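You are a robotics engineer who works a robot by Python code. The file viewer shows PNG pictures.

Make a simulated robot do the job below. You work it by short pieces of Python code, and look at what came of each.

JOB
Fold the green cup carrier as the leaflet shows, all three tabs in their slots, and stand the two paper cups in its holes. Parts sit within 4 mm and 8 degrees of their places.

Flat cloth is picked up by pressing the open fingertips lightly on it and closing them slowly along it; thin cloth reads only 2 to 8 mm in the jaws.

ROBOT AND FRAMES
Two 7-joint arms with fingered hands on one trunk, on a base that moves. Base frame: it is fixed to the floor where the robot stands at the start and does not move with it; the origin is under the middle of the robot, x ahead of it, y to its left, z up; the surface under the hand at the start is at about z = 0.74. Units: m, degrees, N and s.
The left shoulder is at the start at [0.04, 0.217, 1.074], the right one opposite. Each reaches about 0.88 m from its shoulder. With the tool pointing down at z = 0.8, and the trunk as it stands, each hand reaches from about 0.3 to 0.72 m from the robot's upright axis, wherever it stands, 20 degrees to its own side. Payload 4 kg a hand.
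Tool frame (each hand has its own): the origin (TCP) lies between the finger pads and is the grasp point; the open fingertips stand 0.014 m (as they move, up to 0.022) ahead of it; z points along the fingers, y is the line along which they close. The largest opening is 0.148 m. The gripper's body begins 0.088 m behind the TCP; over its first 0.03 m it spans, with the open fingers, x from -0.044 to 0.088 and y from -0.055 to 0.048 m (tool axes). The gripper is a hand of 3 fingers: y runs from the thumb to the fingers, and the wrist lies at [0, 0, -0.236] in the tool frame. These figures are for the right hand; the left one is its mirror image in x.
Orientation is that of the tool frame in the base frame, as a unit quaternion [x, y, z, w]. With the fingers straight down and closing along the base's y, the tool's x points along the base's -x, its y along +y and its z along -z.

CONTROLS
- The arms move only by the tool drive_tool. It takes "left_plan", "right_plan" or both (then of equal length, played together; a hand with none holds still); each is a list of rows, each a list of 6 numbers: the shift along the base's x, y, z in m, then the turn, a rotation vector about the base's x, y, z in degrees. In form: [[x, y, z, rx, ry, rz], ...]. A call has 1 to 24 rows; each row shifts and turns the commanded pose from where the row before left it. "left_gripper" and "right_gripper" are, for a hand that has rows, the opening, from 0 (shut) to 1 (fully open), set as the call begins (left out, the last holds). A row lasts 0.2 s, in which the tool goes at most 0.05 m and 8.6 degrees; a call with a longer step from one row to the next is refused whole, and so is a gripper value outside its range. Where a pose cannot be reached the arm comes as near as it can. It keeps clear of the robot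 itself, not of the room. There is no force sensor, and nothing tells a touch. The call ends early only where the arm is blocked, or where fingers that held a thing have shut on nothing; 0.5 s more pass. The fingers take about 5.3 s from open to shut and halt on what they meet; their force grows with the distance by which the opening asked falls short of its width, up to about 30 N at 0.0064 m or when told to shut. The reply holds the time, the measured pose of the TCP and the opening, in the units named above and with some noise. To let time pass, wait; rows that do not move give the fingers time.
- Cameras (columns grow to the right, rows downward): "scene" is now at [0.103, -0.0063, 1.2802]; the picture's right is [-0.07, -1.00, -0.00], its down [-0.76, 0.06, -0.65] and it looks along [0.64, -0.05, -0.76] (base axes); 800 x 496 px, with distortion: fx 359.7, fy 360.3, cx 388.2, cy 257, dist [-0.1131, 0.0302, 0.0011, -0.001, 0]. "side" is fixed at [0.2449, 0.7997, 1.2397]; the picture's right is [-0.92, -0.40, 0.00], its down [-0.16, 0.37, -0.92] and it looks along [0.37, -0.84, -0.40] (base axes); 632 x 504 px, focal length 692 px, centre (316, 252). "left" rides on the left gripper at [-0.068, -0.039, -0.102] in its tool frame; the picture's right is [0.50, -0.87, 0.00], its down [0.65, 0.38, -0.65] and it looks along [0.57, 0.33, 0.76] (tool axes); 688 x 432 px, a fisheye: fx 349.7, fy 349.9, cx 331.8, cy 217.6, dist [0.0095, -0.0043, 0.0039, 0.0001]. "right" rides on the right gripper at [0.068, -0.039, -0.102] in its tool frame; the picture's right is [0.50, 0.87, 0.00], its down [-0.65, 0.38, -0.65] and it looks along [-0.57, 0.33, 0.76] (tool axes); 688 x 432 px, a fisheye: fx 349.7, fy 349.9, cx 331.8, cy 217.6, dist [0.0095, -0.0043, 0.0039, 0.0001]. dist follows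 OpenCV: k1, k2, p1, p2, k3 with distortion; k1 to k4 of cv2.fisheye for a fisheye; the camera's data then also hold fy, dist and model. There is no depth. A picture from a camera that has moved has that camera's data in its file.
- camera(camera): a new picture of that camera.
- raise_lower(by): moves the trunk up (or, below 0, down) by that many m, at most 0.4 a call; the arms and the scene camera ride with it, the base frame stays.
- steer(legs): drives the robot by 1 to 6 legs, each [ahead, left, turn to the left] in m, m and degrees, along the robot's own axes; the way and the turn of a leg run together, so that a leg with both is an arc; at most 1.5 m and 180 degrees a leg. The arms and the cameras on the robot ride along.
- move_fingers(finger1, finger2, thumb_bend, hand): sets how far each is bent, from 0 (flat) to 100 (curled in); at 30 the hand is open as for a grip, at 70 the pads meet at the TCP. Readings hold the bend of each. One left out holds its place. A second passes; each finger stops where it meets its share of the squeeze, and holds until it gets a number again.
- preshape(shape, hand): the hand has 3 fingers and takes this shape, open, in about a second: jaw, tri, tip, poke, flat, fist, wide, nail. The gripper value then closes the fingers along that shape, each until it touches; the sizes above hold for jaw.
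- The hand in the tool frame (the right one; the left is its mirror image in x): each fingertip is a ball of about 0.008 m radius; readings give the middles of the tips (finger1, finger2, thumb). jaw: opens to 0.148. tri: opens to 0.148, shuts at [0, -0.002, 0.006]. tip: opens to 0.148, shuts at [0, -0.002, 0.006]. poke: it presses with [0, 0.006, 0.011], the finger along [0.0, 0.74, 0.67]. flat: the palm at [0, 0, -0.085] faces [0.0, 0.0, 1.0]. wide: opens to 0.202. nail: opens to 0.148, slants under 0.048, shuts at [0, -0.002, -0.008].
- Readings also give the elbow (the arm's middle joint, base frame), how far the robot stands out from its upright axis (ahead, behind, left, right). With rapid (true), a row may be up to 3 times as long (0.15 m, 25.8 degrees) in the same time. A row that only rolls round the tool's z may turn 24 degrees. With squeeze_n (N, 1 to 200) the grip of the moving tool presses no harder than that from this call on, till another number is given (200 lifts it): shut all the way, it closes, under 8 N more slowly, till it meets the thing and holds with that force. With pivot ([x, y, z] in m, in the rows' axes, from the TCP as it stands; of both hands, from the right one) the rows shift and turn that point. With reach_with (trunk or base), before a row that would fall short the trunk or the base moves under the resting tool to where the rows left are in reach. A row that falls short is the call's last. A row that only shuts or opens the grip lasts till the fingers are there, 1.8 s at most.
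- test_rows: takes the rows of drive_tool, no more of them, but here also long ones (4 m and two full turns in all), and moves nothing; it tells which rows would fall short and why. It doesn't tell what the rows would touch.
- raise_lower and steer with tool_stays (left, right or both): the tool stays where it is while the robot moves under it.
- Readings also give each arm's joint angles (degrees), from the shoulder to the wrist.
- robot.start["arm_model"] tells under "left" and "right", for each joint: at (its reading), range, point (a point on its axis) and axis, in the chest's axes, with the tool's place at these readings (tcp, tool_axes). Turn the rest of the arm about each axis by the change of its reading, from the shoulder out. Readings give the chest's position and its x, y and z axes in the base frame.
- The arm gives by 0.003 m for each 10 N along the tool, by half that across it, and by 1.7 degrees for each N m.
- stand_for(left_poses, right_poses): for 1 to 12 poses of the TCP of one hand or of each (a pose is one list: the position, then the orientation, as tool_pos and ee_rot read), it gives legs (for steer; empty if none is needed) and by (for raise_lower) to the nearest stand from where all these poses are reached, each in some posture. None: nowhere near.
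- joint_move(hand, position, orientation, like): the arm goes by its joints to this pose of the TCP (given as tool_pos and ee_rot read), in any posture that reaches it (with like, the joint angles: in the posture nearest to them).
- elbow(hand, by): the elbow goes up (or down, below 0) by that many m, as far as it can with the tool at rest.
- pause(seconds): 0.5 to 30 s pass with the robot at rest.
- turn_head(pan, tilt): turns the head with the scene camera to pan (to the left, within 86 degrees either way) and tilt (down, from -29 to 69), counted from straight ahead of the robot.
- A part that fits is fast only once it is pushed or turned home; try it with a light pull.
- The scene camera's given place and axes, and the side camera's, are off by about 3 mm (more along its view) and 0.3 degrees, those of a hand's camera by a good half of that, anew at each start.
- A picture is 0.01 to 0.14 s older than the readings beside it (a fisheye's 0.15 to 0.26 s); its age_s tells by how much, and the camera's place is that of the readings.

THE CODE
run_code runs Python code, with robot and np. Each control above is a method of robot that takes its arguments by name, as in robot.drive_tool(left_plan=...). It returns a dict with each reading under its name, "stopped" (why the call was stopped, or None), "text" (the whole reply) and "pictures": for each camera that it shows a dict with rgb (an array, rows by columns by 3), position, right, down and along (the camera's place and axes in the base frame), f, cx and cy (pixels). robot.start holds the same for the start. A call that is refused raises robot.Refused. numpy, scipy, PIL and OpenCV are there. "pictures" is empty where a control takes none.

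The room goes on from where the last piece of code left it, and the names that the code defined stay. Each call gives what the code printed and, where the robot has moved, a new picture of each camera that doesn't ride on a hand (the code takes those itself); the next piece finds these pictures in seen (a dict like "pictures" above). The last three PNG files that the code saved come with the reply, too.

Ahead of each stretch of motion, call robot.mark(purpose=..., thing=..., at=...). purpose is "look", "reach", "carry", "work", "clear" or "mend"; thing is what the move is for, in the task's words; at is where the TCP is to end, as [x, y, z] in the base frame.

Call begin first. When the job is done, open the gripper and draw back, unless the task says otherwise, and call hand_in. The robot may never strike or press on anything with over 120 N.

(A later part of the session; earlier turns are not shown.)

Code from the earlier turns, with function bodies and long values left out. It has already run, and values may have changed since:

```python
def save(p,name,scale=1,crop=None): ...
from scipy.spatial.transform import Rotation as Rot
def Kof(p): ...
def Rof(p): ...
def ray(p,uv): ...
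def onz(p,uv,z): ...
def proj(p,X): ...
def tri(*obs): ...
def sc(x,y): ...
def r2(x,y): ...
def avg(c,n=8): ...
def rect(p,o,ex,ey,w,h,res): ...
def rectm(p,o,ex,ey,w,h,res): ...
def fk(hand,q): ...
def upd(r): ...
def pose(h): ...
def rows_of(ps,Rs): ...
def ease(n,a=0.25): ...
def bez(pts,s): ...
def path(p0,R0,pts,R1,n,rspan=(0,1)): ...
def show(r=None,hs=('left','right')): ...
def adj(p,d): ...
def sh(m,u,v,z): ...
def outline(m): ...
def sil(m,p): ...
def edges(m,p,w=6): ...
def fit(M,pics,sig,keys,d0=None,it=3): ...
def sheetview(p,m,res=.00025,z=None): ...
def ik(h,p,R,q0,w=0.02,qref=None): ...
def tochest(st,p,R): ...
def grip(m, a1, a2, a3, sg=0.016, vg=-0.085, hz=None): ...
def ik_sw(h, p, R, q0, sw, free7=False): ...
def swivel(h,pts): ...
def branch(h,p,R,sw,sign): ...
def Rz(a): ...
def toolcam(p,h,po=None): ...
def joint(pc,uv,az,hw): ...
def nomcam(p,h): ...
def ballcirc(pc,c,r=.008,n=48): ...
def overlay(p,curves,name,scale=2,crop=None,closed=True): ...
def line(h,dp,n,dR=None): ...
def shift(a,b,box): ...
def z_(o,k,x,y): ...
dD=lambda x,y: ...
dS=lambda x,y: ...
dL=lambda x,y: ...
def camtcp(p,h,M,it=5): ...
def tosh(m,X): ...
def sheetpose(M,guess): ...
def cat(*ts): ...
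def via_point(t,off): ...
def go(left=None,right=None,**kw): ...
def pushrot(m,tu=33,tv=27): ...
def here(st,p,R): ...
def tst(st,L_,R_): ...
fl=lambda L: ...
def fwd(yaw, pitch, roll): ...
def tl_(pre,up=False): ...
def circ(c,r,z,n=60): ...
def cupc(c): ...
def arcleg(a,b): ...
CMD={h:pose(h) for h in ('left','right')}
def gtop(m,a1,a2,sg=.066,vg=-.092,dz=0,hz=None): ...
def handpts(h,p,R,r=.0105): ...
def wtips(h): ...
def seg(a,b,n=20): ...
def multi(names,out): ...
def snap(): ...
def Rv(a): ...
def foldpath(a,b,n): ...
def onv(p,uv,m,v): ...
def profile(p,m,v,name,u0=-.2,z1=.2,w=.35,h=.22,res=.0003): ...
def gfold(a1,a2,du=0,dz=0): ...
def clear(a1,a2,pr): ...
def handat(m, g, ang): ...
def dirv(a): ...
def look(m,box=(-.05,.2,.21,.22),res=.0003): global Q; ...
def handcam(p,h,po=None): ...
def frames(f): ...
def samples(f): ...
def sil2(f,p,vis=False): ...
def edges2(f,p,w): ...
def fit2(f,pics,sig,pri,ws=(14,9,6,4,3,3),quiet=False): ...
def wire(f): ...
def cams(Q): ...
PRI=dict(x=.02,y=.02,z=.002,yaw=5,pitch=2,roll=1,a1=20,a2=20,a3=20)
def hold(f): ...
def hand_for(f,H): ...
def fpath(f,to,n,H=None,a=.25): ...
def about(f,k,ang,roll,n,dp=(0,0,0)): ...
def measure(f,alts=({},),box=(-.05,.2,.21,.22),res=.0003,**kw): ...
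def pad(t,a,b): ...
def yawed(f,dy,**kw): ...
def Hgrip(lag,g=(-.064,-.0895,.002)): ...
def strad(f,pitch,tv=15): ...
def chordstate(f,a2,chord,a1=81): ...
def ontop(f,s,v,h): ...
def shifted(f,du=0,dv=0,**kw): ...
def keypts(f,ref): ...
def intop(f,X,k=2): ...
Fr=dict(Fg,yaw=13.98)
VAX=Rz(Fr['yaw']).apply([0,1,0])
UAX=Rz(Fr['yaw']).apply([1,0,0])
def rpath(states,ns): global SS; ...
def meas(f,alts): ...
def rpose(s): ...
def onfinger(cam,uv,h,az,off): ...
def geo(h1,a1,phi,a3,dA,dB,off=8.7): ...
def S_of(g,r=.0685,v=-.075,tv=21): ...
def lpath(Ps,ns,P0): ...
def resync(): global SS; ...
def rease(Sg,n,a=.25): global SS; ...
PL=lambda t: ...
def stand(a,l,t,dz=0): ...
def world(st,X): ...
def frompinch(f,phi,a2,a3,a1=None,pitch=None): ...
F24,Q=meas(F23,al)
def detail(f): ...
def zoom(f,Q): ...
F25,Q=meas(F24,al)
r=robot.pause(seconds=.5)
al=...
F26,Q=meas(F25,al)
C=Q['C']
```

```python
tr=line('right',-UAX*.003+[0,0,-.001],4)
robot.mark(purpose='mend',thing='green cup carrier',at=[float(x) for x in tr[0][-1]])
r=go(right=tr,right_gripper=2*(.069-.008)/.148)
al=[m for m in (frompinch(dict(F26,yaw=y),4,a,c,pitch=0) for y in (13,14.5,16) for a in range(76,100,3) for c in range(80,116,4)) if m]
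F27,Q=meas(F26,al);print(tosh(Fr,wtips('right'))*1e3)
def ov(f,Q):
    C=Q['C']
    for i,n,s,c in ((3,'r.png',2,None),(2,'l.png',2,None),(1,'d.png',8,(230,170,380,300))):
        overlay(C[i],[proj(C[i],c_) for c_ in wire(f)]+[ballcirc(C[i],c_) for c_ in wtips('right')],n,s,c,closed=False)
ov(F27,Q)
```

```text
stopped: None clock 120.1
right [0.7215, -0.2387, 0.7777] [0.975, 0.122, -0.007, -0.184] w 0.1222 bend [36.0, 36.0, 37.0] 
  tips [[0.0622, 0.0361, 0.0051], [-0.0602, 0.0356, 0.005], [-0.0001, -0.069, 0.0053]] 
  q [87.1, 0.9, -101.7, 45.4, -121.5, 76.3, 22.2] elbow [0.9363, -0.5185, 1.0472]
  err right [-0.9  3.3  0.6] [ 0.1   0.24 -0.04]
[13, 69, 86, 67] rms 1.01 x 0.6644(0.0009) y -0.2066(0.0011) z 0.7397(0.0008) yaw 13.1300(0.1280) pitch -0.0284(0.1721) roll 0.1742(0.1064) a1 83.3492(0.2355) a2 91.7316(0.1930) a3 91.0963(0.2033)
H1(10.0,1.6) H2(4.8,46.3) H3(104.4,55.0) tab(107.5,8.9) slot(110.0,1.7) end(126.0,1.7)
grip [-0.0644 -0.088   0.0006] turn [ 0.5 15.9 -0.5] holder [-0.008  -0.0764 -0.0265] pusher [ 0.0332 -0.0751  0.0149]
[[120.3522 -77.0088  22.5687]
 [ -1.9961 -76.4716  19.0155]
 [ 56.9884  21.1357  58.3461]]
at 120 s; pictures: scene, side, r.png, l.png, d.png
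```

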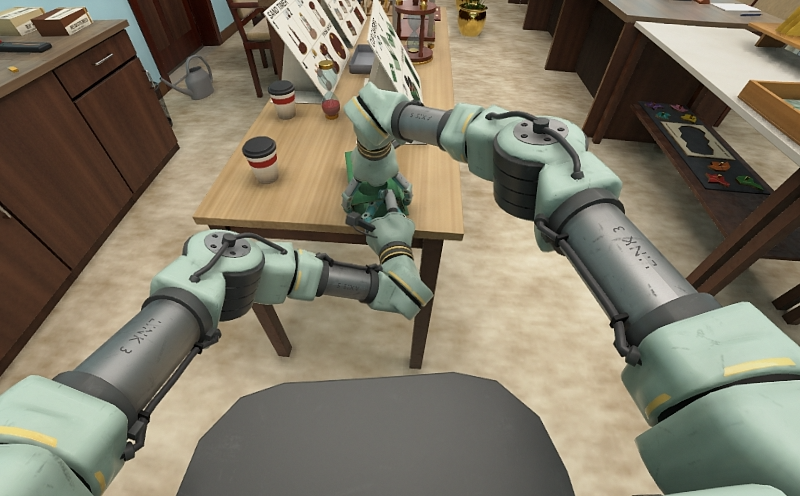

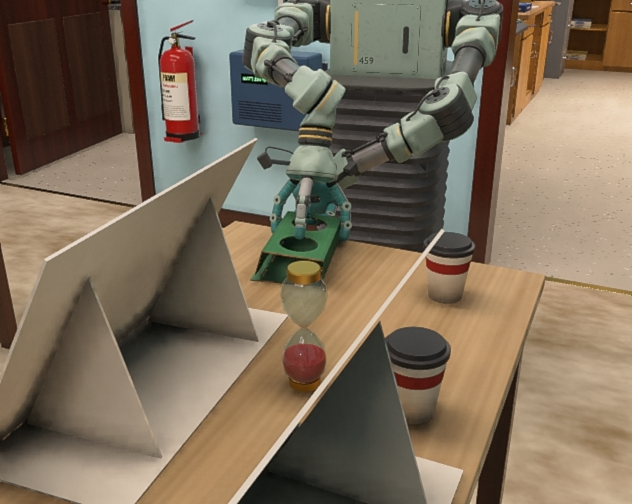

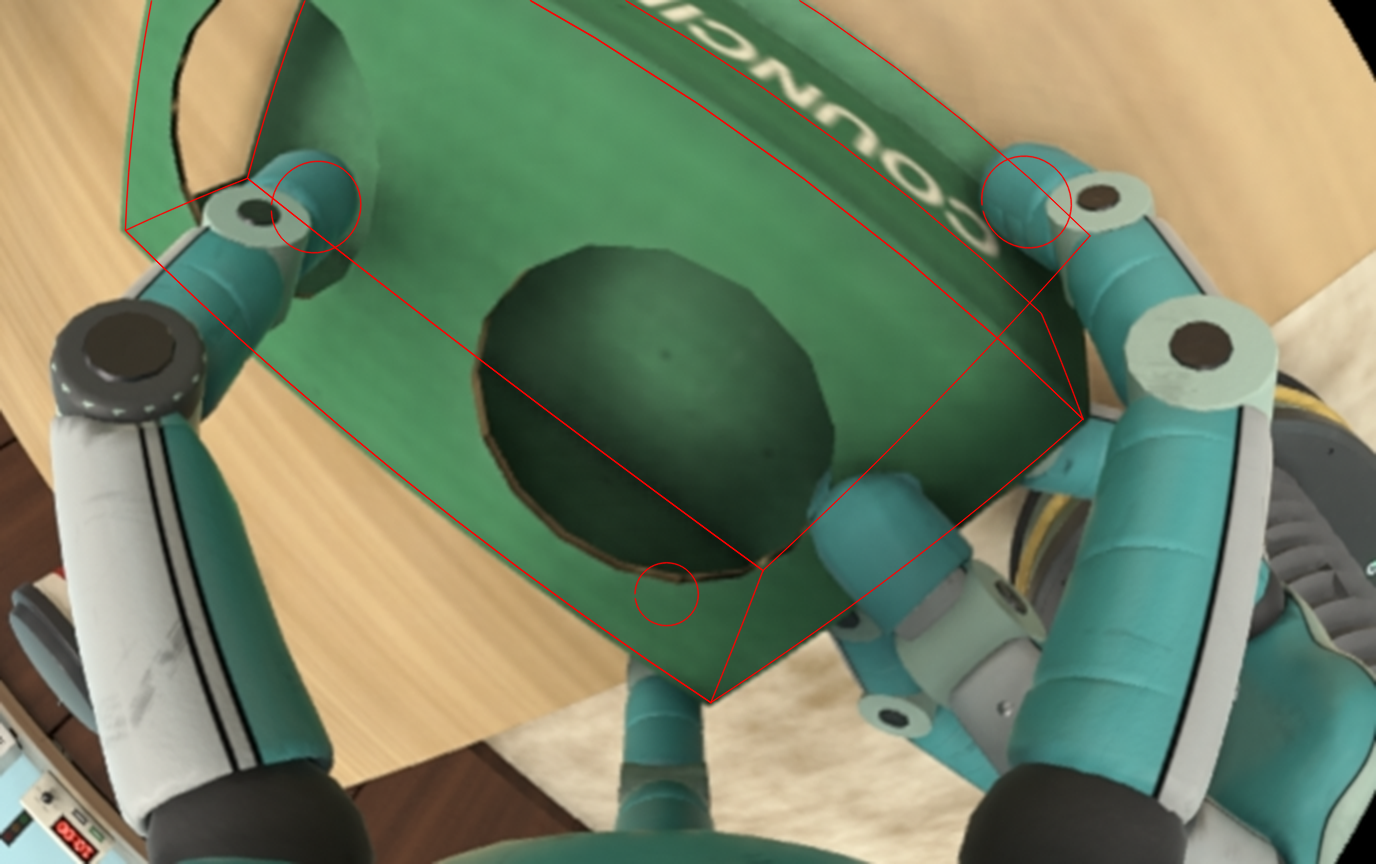

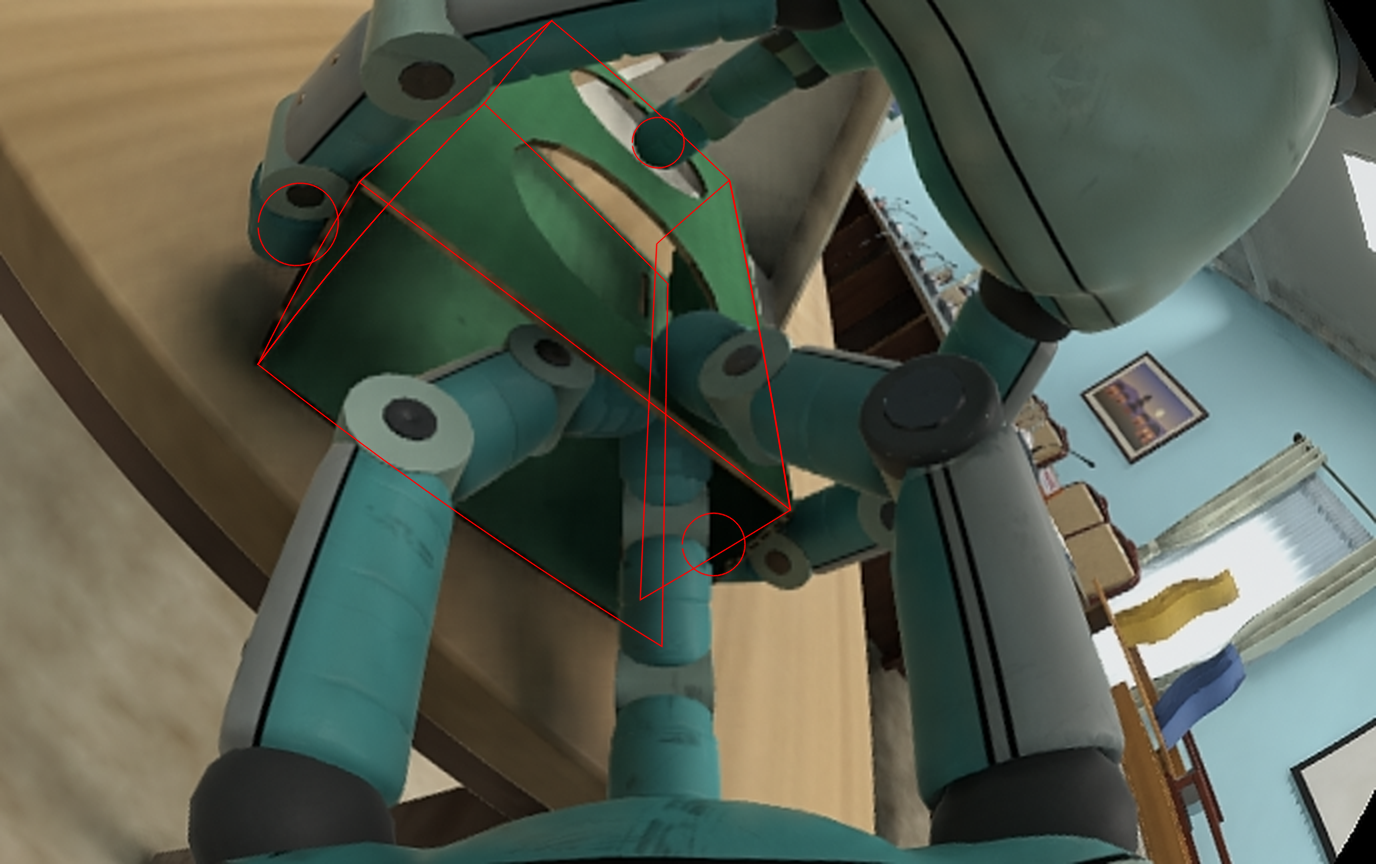

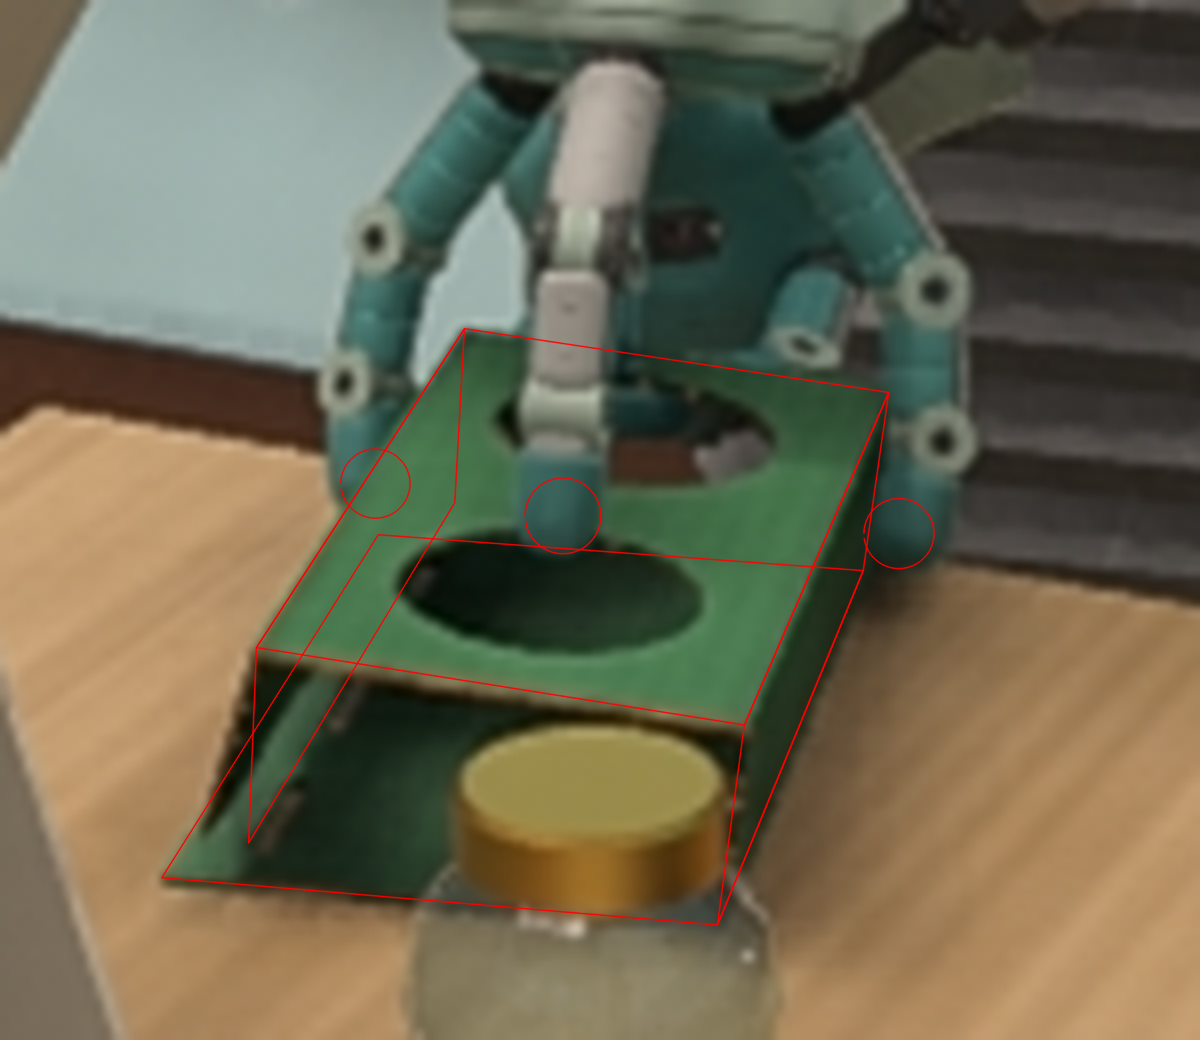

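```python
F27,C=fit2(dict(F27,a3=79),cams(Q),[1,.5,2,2],PRI,quiet=True,ws=(5,4,3,3));Q['C']=C;keypts(F27,Fr)
print(intop(F27,wtips('right')[0],3),intop(F27,wtips('right')[1],1),intop(F27,wtips('right')[2]))
zoom(F27,Q)
```

```text
[13, 59, 85, 54] rms 0.92 x 0.6631(0.0009) y -0.2079(0.0012) z 0.7398(0.0008) yaw 13.4602(0.1342) pitch -0.0856(0.1718) roll 0.0834(0.1080) a1 83.7152(0.2316) a2 91.6051(0.1857) a3 81.3724(0.6755)
H1(8.5,1.7) H2(3.5,46.4) H3(103.1,54.7) tab(113.8,9.8) slot(108.5,1.8) end(124.5,1.9)
[ 0.0353 -0.0748  0.01  ] [ 0.0184 -0.0754  0.0078] [0.0541 0.0228 0.0074]
at 120 s; pictures: d.png, r.png, l.png
```

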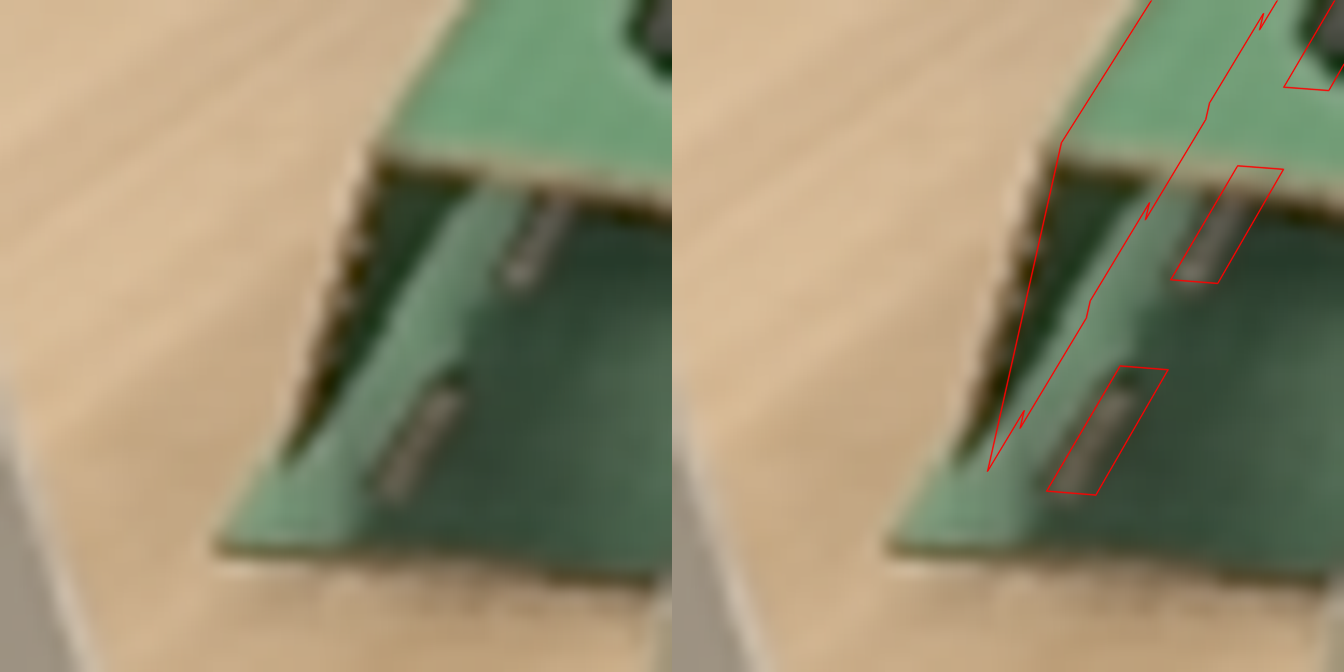

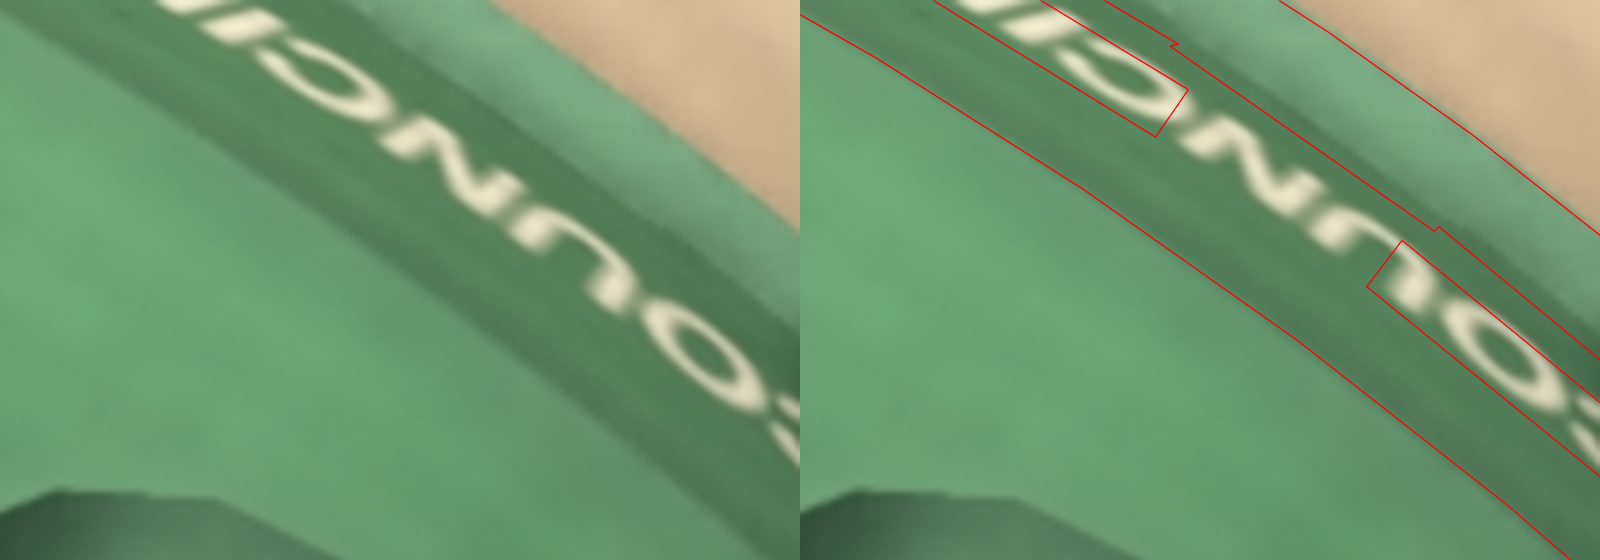

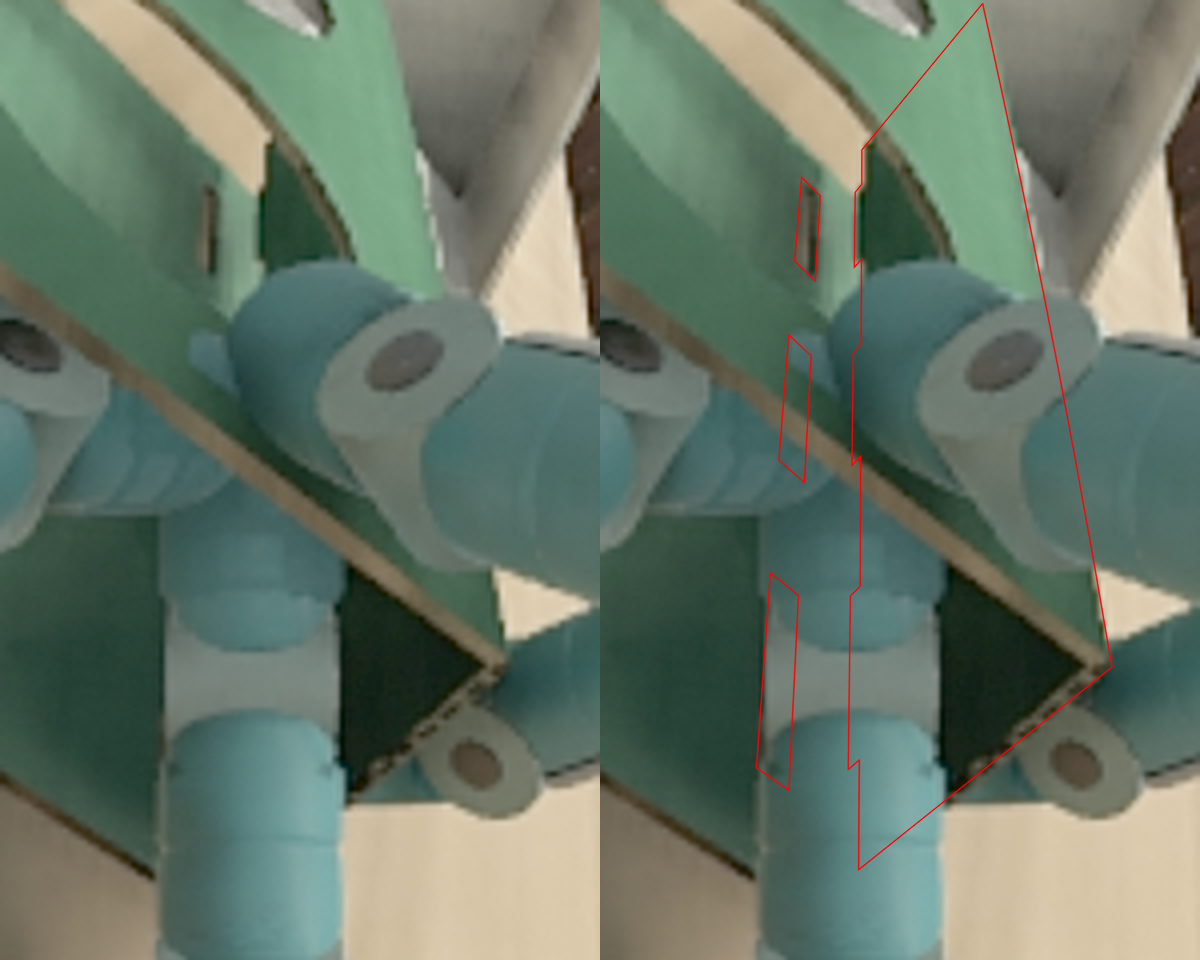

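```python
def rmove(dp,dtv,dpitch,n):
    p,R=CMD['right'];c=p+R.apply([-.06,.035,.006]);rv=UAX*np.radians(dtv)+VAX*np.radians(dpitch);S_=ease(n)
    return np.array([c+Rot.from_rotvec(rv*s).apply(p-c)+np.array(dp)*s for s in S_]),[Rot.from_rotvec(rv*s)*R for s in S_]
tr=rmove(-UAX*.004+[0,0,.0005],1.5,1.0,3);tl=line('left',(0,0,-.003),3)
robot.mark(purpose='work',thing='green cup carrier tabs',at=[float(x) for x in tr[0][-1]])
r=go(tl,tr,right_gripper=2*(.0663-.008)/.148)
al=[m for m in (frompinch(dict(F27,yaw=y),p,a,c,pitch=0) for y in (13,14.5) for p in (1,3) for a in range(82,100,3) for c in range(84,108,4)) if m]
F28,Q=meas(F27,al);print(tosh(Fr,wtips('right'))*1e3);zoom(F28,Q)
```

```text
stopped: None clock 121.3
left [0.7415, -0.2798, 0.7872] [0.708, 0.016, -0.151, -0.689] w 0.0039 bend [72.0, 71.0, 69.0] 
  tips [[-0.0018, 0.0063, 0.003], [0.0071, 0.003, 0.0047], [0.0005, -0.0063, 0.0048]] 
  q [68.8, -1.8, -115.1, 73.2, 18.4, -108.0, -38.2] elbow [0.5719, -0.6032, 0.9299]
right [0.7179, -0.2403, 0.7788] [0.972, 0.121, -0.015, -0.199] w 0.1072 bend [41.0, 41.0, 43.0] 
  tips [[0.0549, 0.0276, 0.0066], [-0.054, 0.0294, 0.0065], [-0.0002, -0.0635, 0.007]] 
  q [87.0, 2.5, -101.6, 49.6, -123.4, 74.4, 26.4] elbow [0.9451, -0.5174, 1.0478]
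  err left [ 0.6 -0.7 -1.4] [0.1  0.16 0.04]
  err right [-1.1  3.1  1.5] [0.51 0.03 0.04]
[17, 53, 88, 59] rms 0.84 x 0.6637(0.0009) y -0.2079(0.0011) z 0.7398(0.0008) yaw 14.0201(0.1347) pitch 0.0908(0.1768) roll 0.0746(0.1064) a1 81.2375(0.2283) a2 96.2450(0.1799) a3 84.8812(0.2012)
H1(9.0,1.7) H2(2.2,46.2) H3(102.1,50.4) tab(108.2,4.6) slot(109.0,1.6) end(125.0,1.5)
grip [-0.0649 -0.0886  0.0009] turn [ 0.3 13.5  0.4] holder [-0.0032 -0.0691 -0.025 ] pusher [ 0.0273 -0.0675  0.0032]
[[108.9814 -68.6447  23.6844]
 [  0.1124 -70.3221  21.0026]
 [ 53.2356  15.3745  57.8686]]
at 122 s; pictures: scene, side, d.png, r.png, l.png
```

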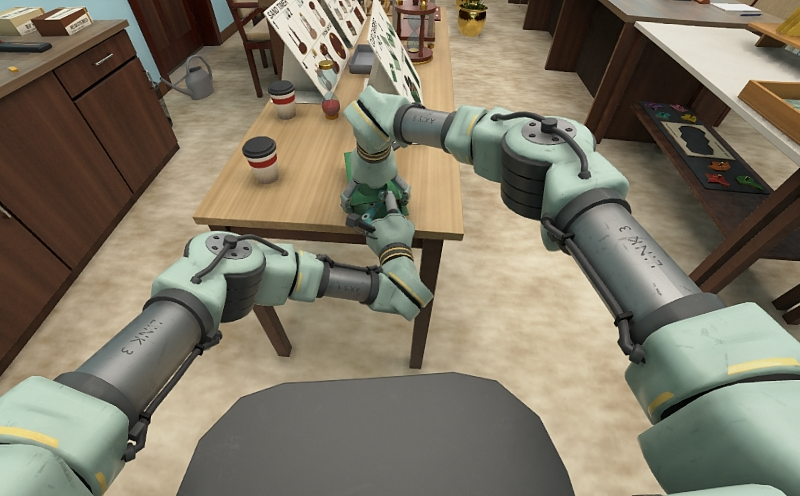

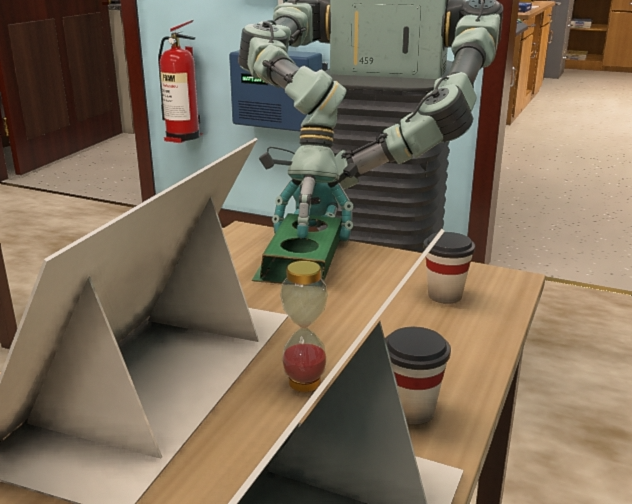

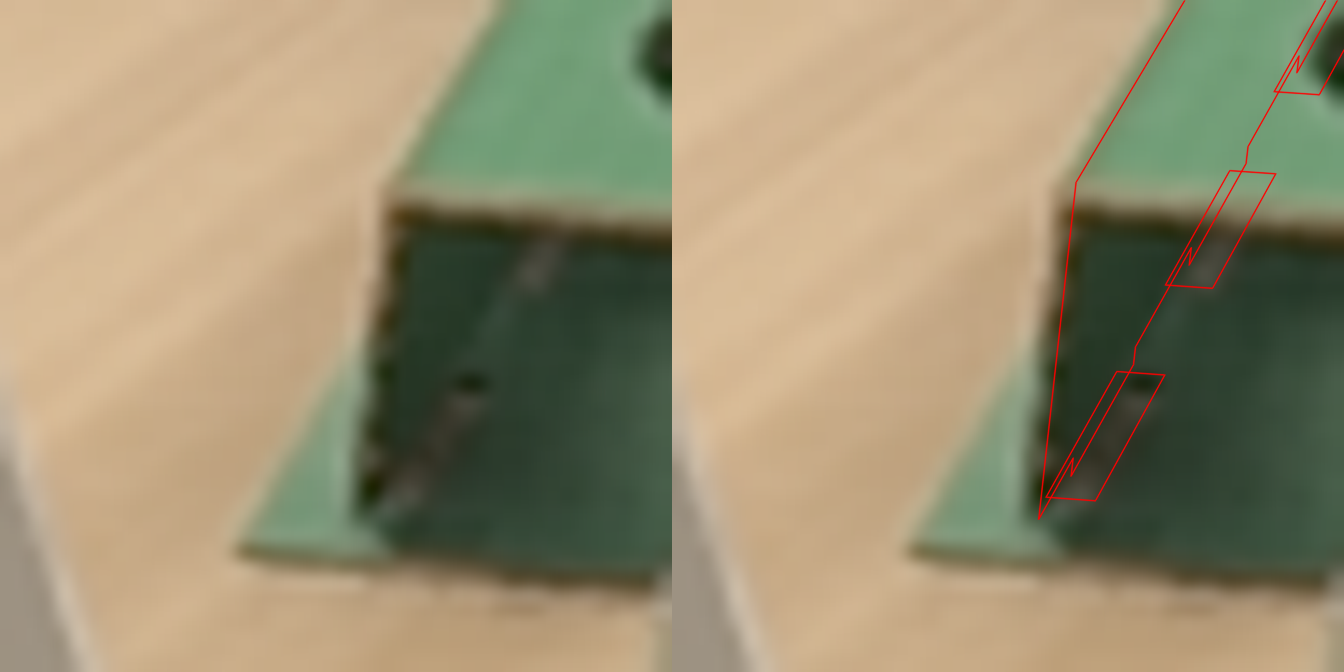

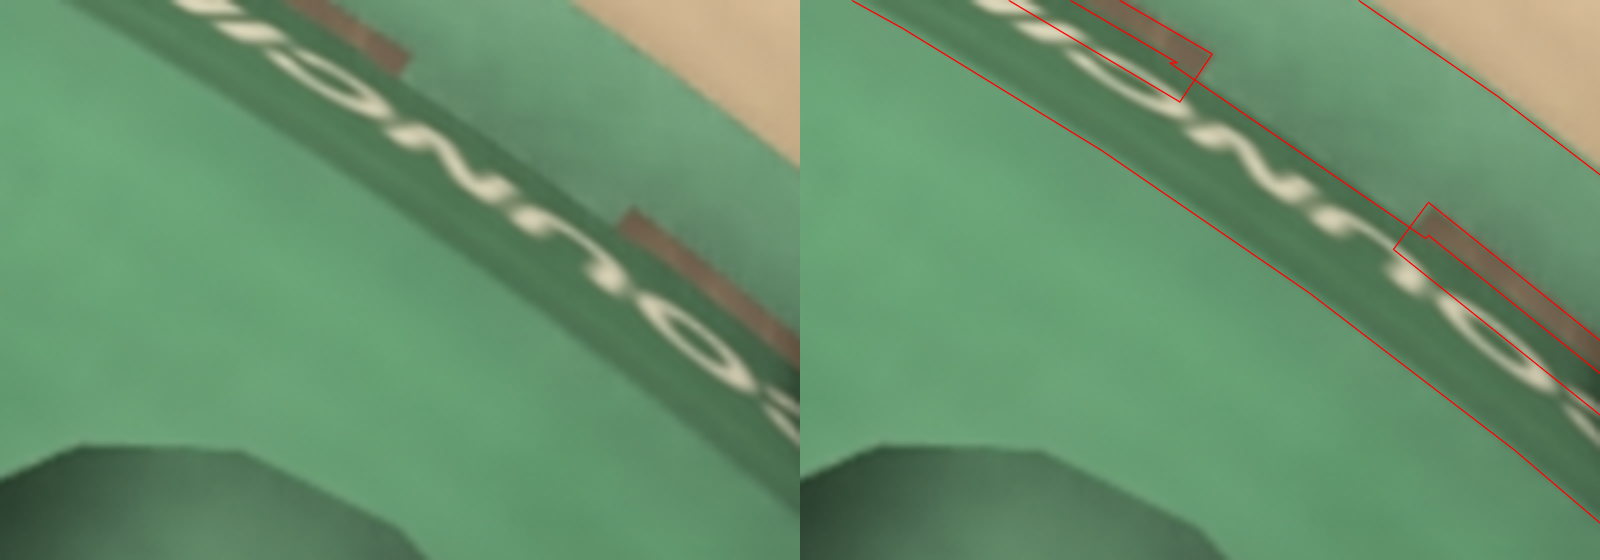

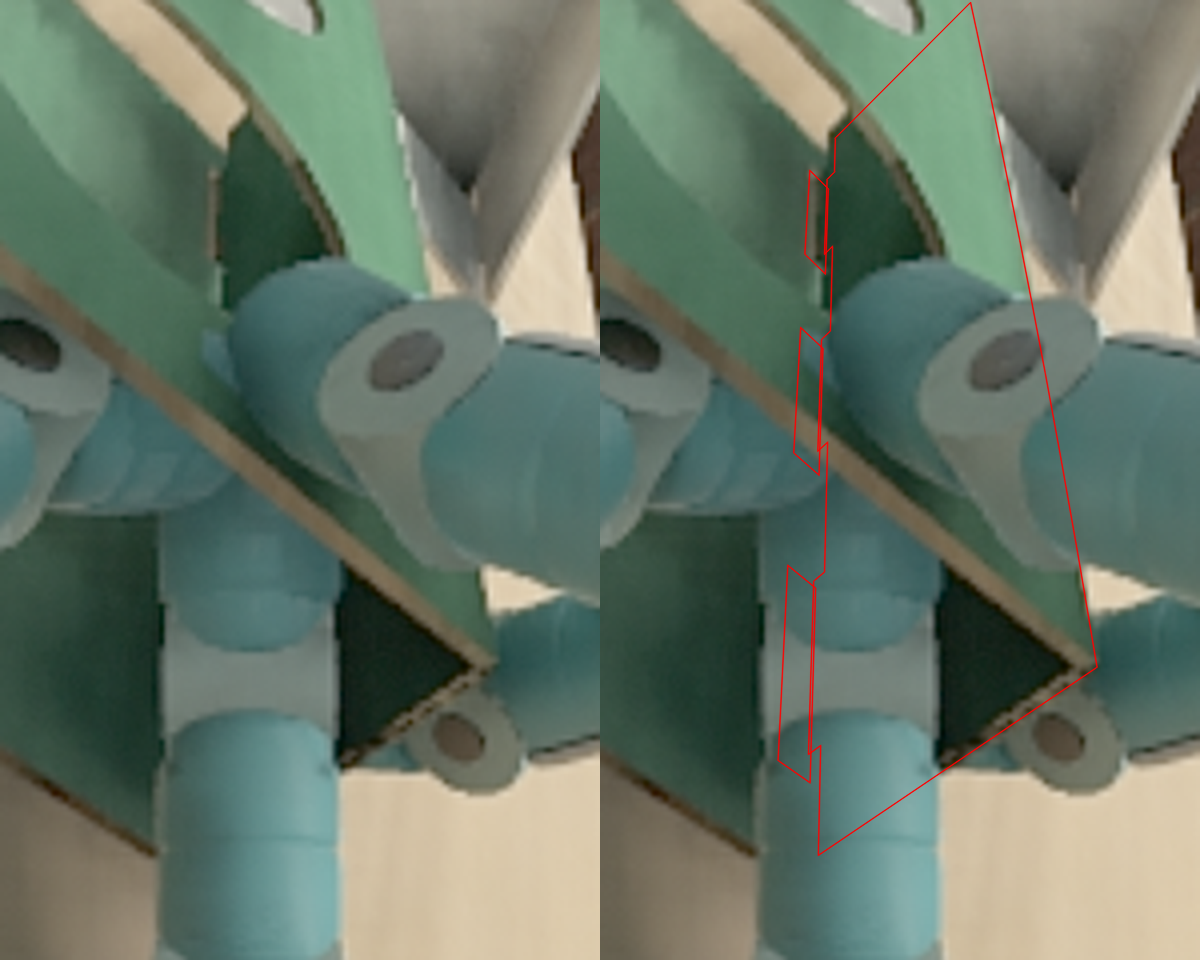

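```python
tr=rmove([0,0,0],0,2.0,3);tl=line('left',(0,0,-.0045),3)
robot.mark(purpose='work',thing='green cup carrier tabs',at=[float(x) for x in tl[0][-1]])
r=go(tl,tr)
al=[m for m in (frompinch(dict(F28,yaw=y),p,a,c,pitch=0) for y in (13,14.5) for p in (0,1.5) for a in range(86,104,3) for c in range(76,100,4)) if m]
F29,Q=meas(F28,al);print(tosh(Fr,wtips('right'))*1e3);zoom(F29,Q)
```

```text
stopped: None clock 123.2
left [0.7426, -0.2798, 0.7844] [0.708, 0.016, -0.151, -0.69] w 0.0039 bend [72.0, 71.0, 69.0] 
  tips [[-0.0018, 0.0063, 0.003], [0.007, 0.0039, 0.0045], [0.0005, -0.0063, 0.0048]] 
  q [68.4, -2.0, -115.4, 72.3, 18.0, -107.5, -38.0] elbow [0.5743, -0.6038, 0.93]
right [0.7185, -0.2413, 0.7768] [0.974, 0.119, -0.032, -0.192] w 0.1169 bend [38.0, 38.0, 38.0] 
  tips [[0.0573, 0.034, 0.006], [-0.0586, 0.0328, 0.0061], [-0.0002, -0.0665, 0.0062]] 
  q [86.4, 3.3, -100.3, 49.3, -122.0, 73.6, 25.3] elbow [0.9497, -0.5144, 1.0473]
  err left [ 1.7 -0.7  0.3] [0.18 0.16 0.02]
  err right [-1.2  2.   1.6] [-0.06 -0.07  0.18]
[21, 57, 71, 61] rms 0.84 x 0.6602(0.0009) y -0.2090(0.0011) z 0.7395(0.0008) yaw 14.1497(0.1292) pitch 0.0173(0.1709) roll -0.0036(0.1046) a1 86.9258(0.2271) a2 92.9428(0.2002) a3 92.2823(0.2267)
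H1(5.3,1.4) H2(2.9,46.3) H3(102.9,46.5) tab(101.2,0.3) slot(105.3,1.3) end(121.3,1.3)
grip [-0.065  -0.0888  0.0013] turn [ 0.1 11.2  0.5] holder [-0.0079 -0.0735 -0.026 ] pusher [ 0.0281 -0.0747  0.0091]
[[111.1706 -75.9276  18.0355]
 [ -4.7098 -75.0637  20.3278]
 [ 54.0855  16.9122  57.1329]]
at 123 s; pictures: scene, side, d.png, r.png, l.png
```

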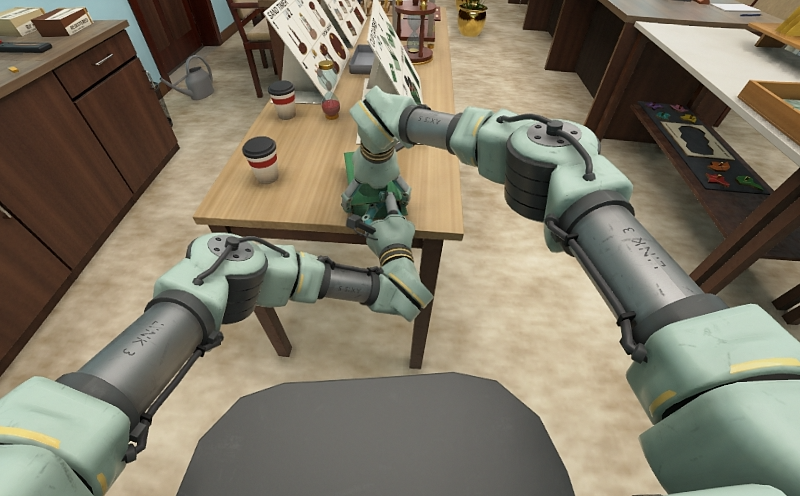

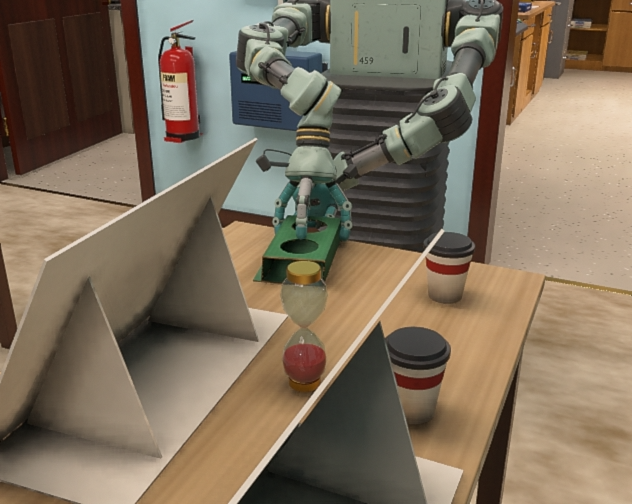

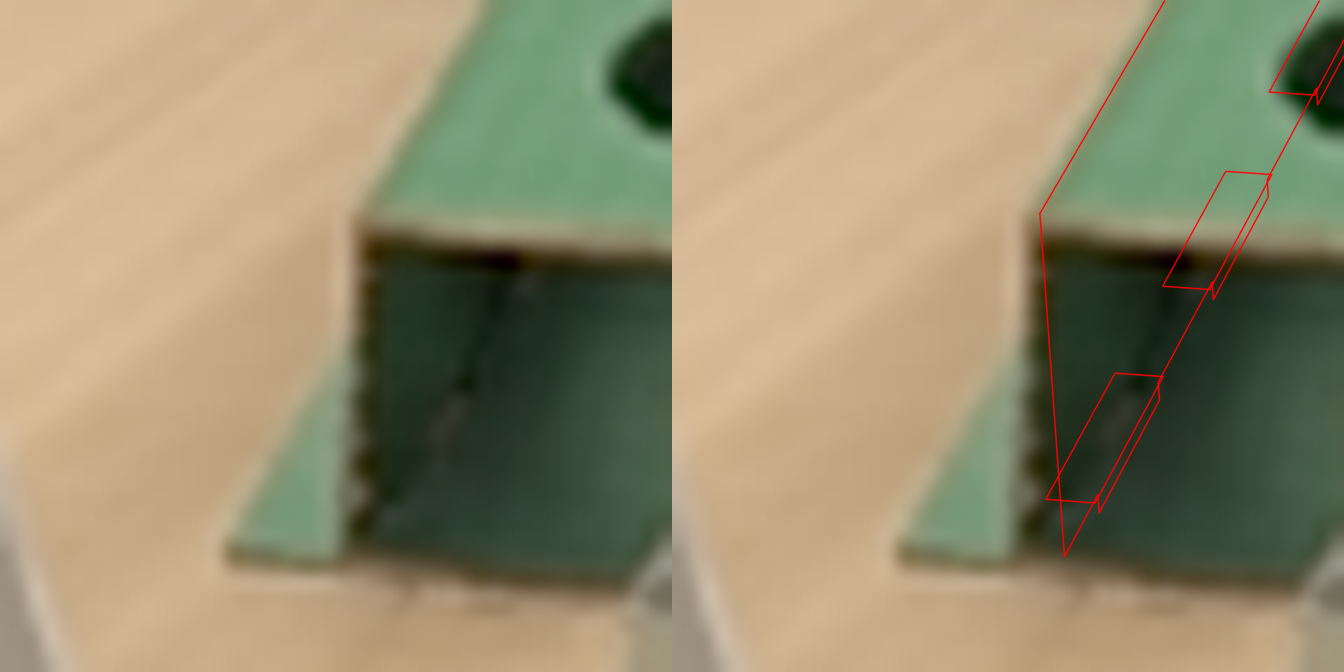

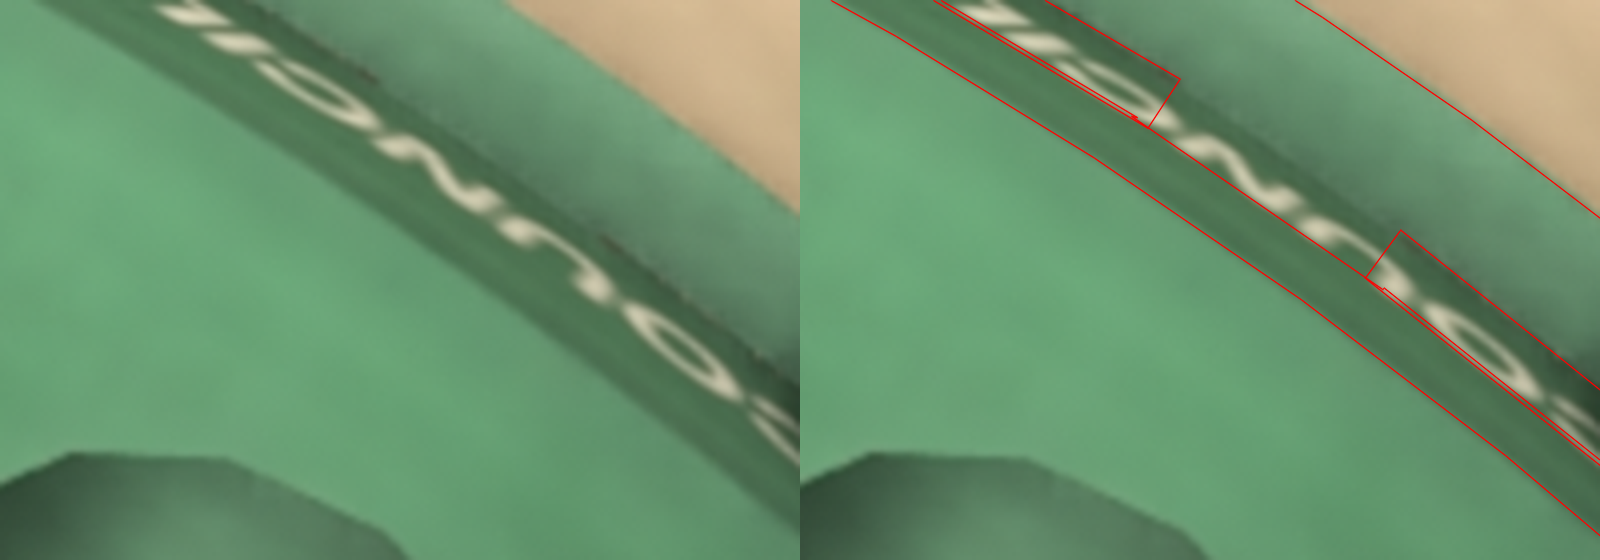

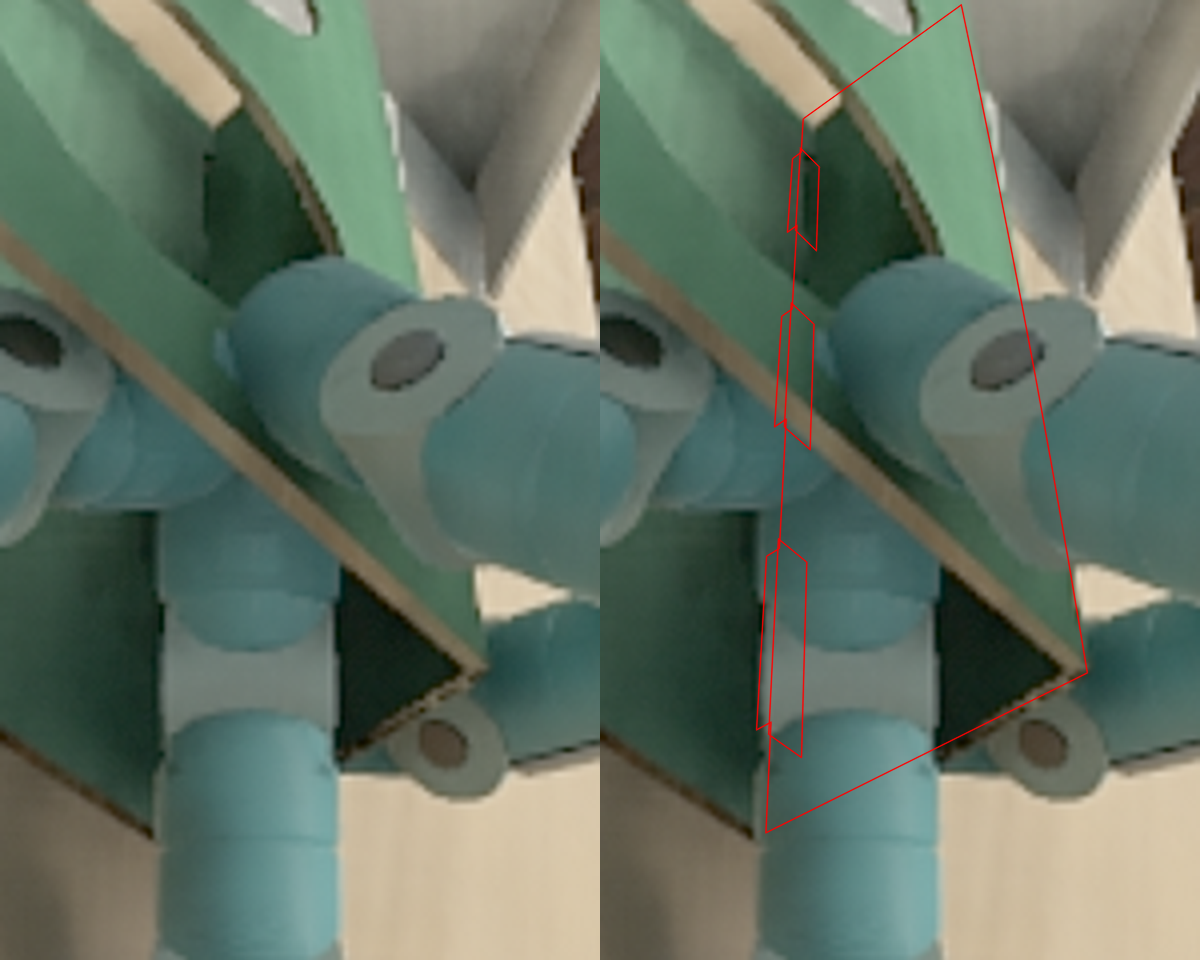

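```python
tr=pad(rmove([0,0,-.0005],0,.8,2),0,1);tl=pad(line('left',(0,0,-.003),2),0,1)
robot.mark(purpose='work',thing='green cup carrier tabs',at=[float(x) for x in tl[0][-1]])
r=go(tl,tr)
Qp=snap();Qp['pose']={h:pose(h) for h in CMD}
Fp,Cp=fit2(dict(F29,a3=86),cams(Qp),[1,.5,2,2],dict(PRI,a3=.01),quiet=True,ws=(6,4,3,3));keypts(Fp,Fr)
if not r['stopped']:
    tr=rmove([0,0,.006],0,-1.2,4);tl=line('left',(0,0,.011),4)
    robot.mark(purpose='work',thing='green cup carrier tabs',at=[float(x) for x in tl[0][-1]])
    r=go(tl,tr)
al=[m for m in (frompinch(F29,p,a,86,pitch=b) for p in (0,1.5,3) for a in range(86,100,3) for b in (-3,-1.5,0,1.5,3,4.5)) if m]
PRI0=dict(PRI);PRI=dict(PRI0,a3=.01)
F30,Q=meas(F29,al);print(tosh(Fr,wtips('right'))*1e3);zoom(F30,Q)
```

```text
stopped: None clock 124.2
left [0.7412, -0.2786, 0.7844] [0.705, 0.017, -0.152, -0.693] w 0.0039 bend [72.0, 71.0, 69.0] 
  tips [[-0.0018, 0.0063, 0.003], [0.0067, 0.0025, 0.0038], [0.0003, -0.0085, 0.0055]] 
  q [68.2, -2.2, -115.6, 71.6, 17.5, -107.2, -37.7] elbow [0.5742, -0.6026, 0.9255]
right [0.7183, -0.2418, 0.7764] [0.974, 0.119, -0.036, -0.192] w 0.1169 bend [38.0, 38.0, 38.0] 
  tips [[0.0581, 0.0334, 0.0057], [-0.0586, 0.0328, 0.0061], [-0.0002, -0.0665, 0.0062]] 
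  q [86.2, 3.4, -99.9, 49.1, -121.7, 73.2, 25.0] elbow [0.9505, -0.5164, 1.0442]
  err left [0.3 0.5 3.3] [0.68 0.22 0.14]
  err right [-1.6  1.4  2.5] [ 0.08 -0.4   0.27]
[24, 50, 74, 55] rms 0.75 x 0.6597(0.0009) y -0.2081(0.0011) z 0.7396(0.0008) yaw 14.0725(0.1315) pitch -0.0079(0.1731) roll 0.0978(0.1049) a1 86.6327(0.2194) a2 93.1637(0.1849) a3 85.9999(0.0100)
H1(5.1,1.5) H2(2.4,46.4) H3(102.4,46.8) tab(105.8,0.7) slot(105.1,1.5) end(121.1,1.5)
stopped: None clock 125.4
left [0.7408, -0.2795, 0.7899] [0.709, 0.017, -0.151, -0.689] w 0.0039 bend [72.0, 71.0, 69.0] 
  tips [[-0.0018, 0.0063, 0.003], [0.0077, 0.0038, 0.0035], [0.0004, -0.007, 0.0047]] 
  q [68.8, -1.5, -114.6, 73.6, 18.4, -108.1, -38.6] elbow [0.5732, -0.6026, 0.9298]
right [0.7179, -0.2408, 0.7814] [0.973, 0.12, -0.03, -0.194] w 0.1176 bend [38.0, 38.0, 38.0] 
  tips [[0.0578, 0.0341, 0.0061], [-0.0579, 0.0334, 0.007], [-0.0002, -0.0665, 0.0062]] 
  q [87.1, 3.5, -100.4, 50.3, -122.3, 73.9, 25.7] elbow [0.9487, -0.5142, 1.0498]
  err left [-0.1 -0.4 -2.2] [0.04 0.07 0.12]
  err right [-1.7  2.5  0.3] [0.11 0.11 0.25]
[20, 56, 75, 51] rms 0.74 x 0.6587(0.0009) y -0.2094(0.0011) z 0.7437(0.0008) yaw 14.6617(0.1267) pitch -0.6040(0.1738) roll 0.4271(0.1036) a1 86.9292(0.2402) a2 92.9592(0.2066) a3 85.9999(0.0100)
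H1(3.8,5.6) H2(0.9,50.5) H3(100.9,51.7) tab(104.7,5.7) slot(103.8,6.6) end(119.8,6.8)
grip [-0.0646 -0.0883  0.    ] turn [ 0.7 11.7  1. ] holder [-0.0065 -0.0729 -0.0264] pusher [ 0.0292 -0.0748  0.0072]
[[111.338  -75.2025  22.6634]
 [ -4.3635 -74.6486  23.4702]
 [ 53.4471  17.4677  61.9731]]
at 125 s; pictures: scene, side, d.png, r.png, l.png
```

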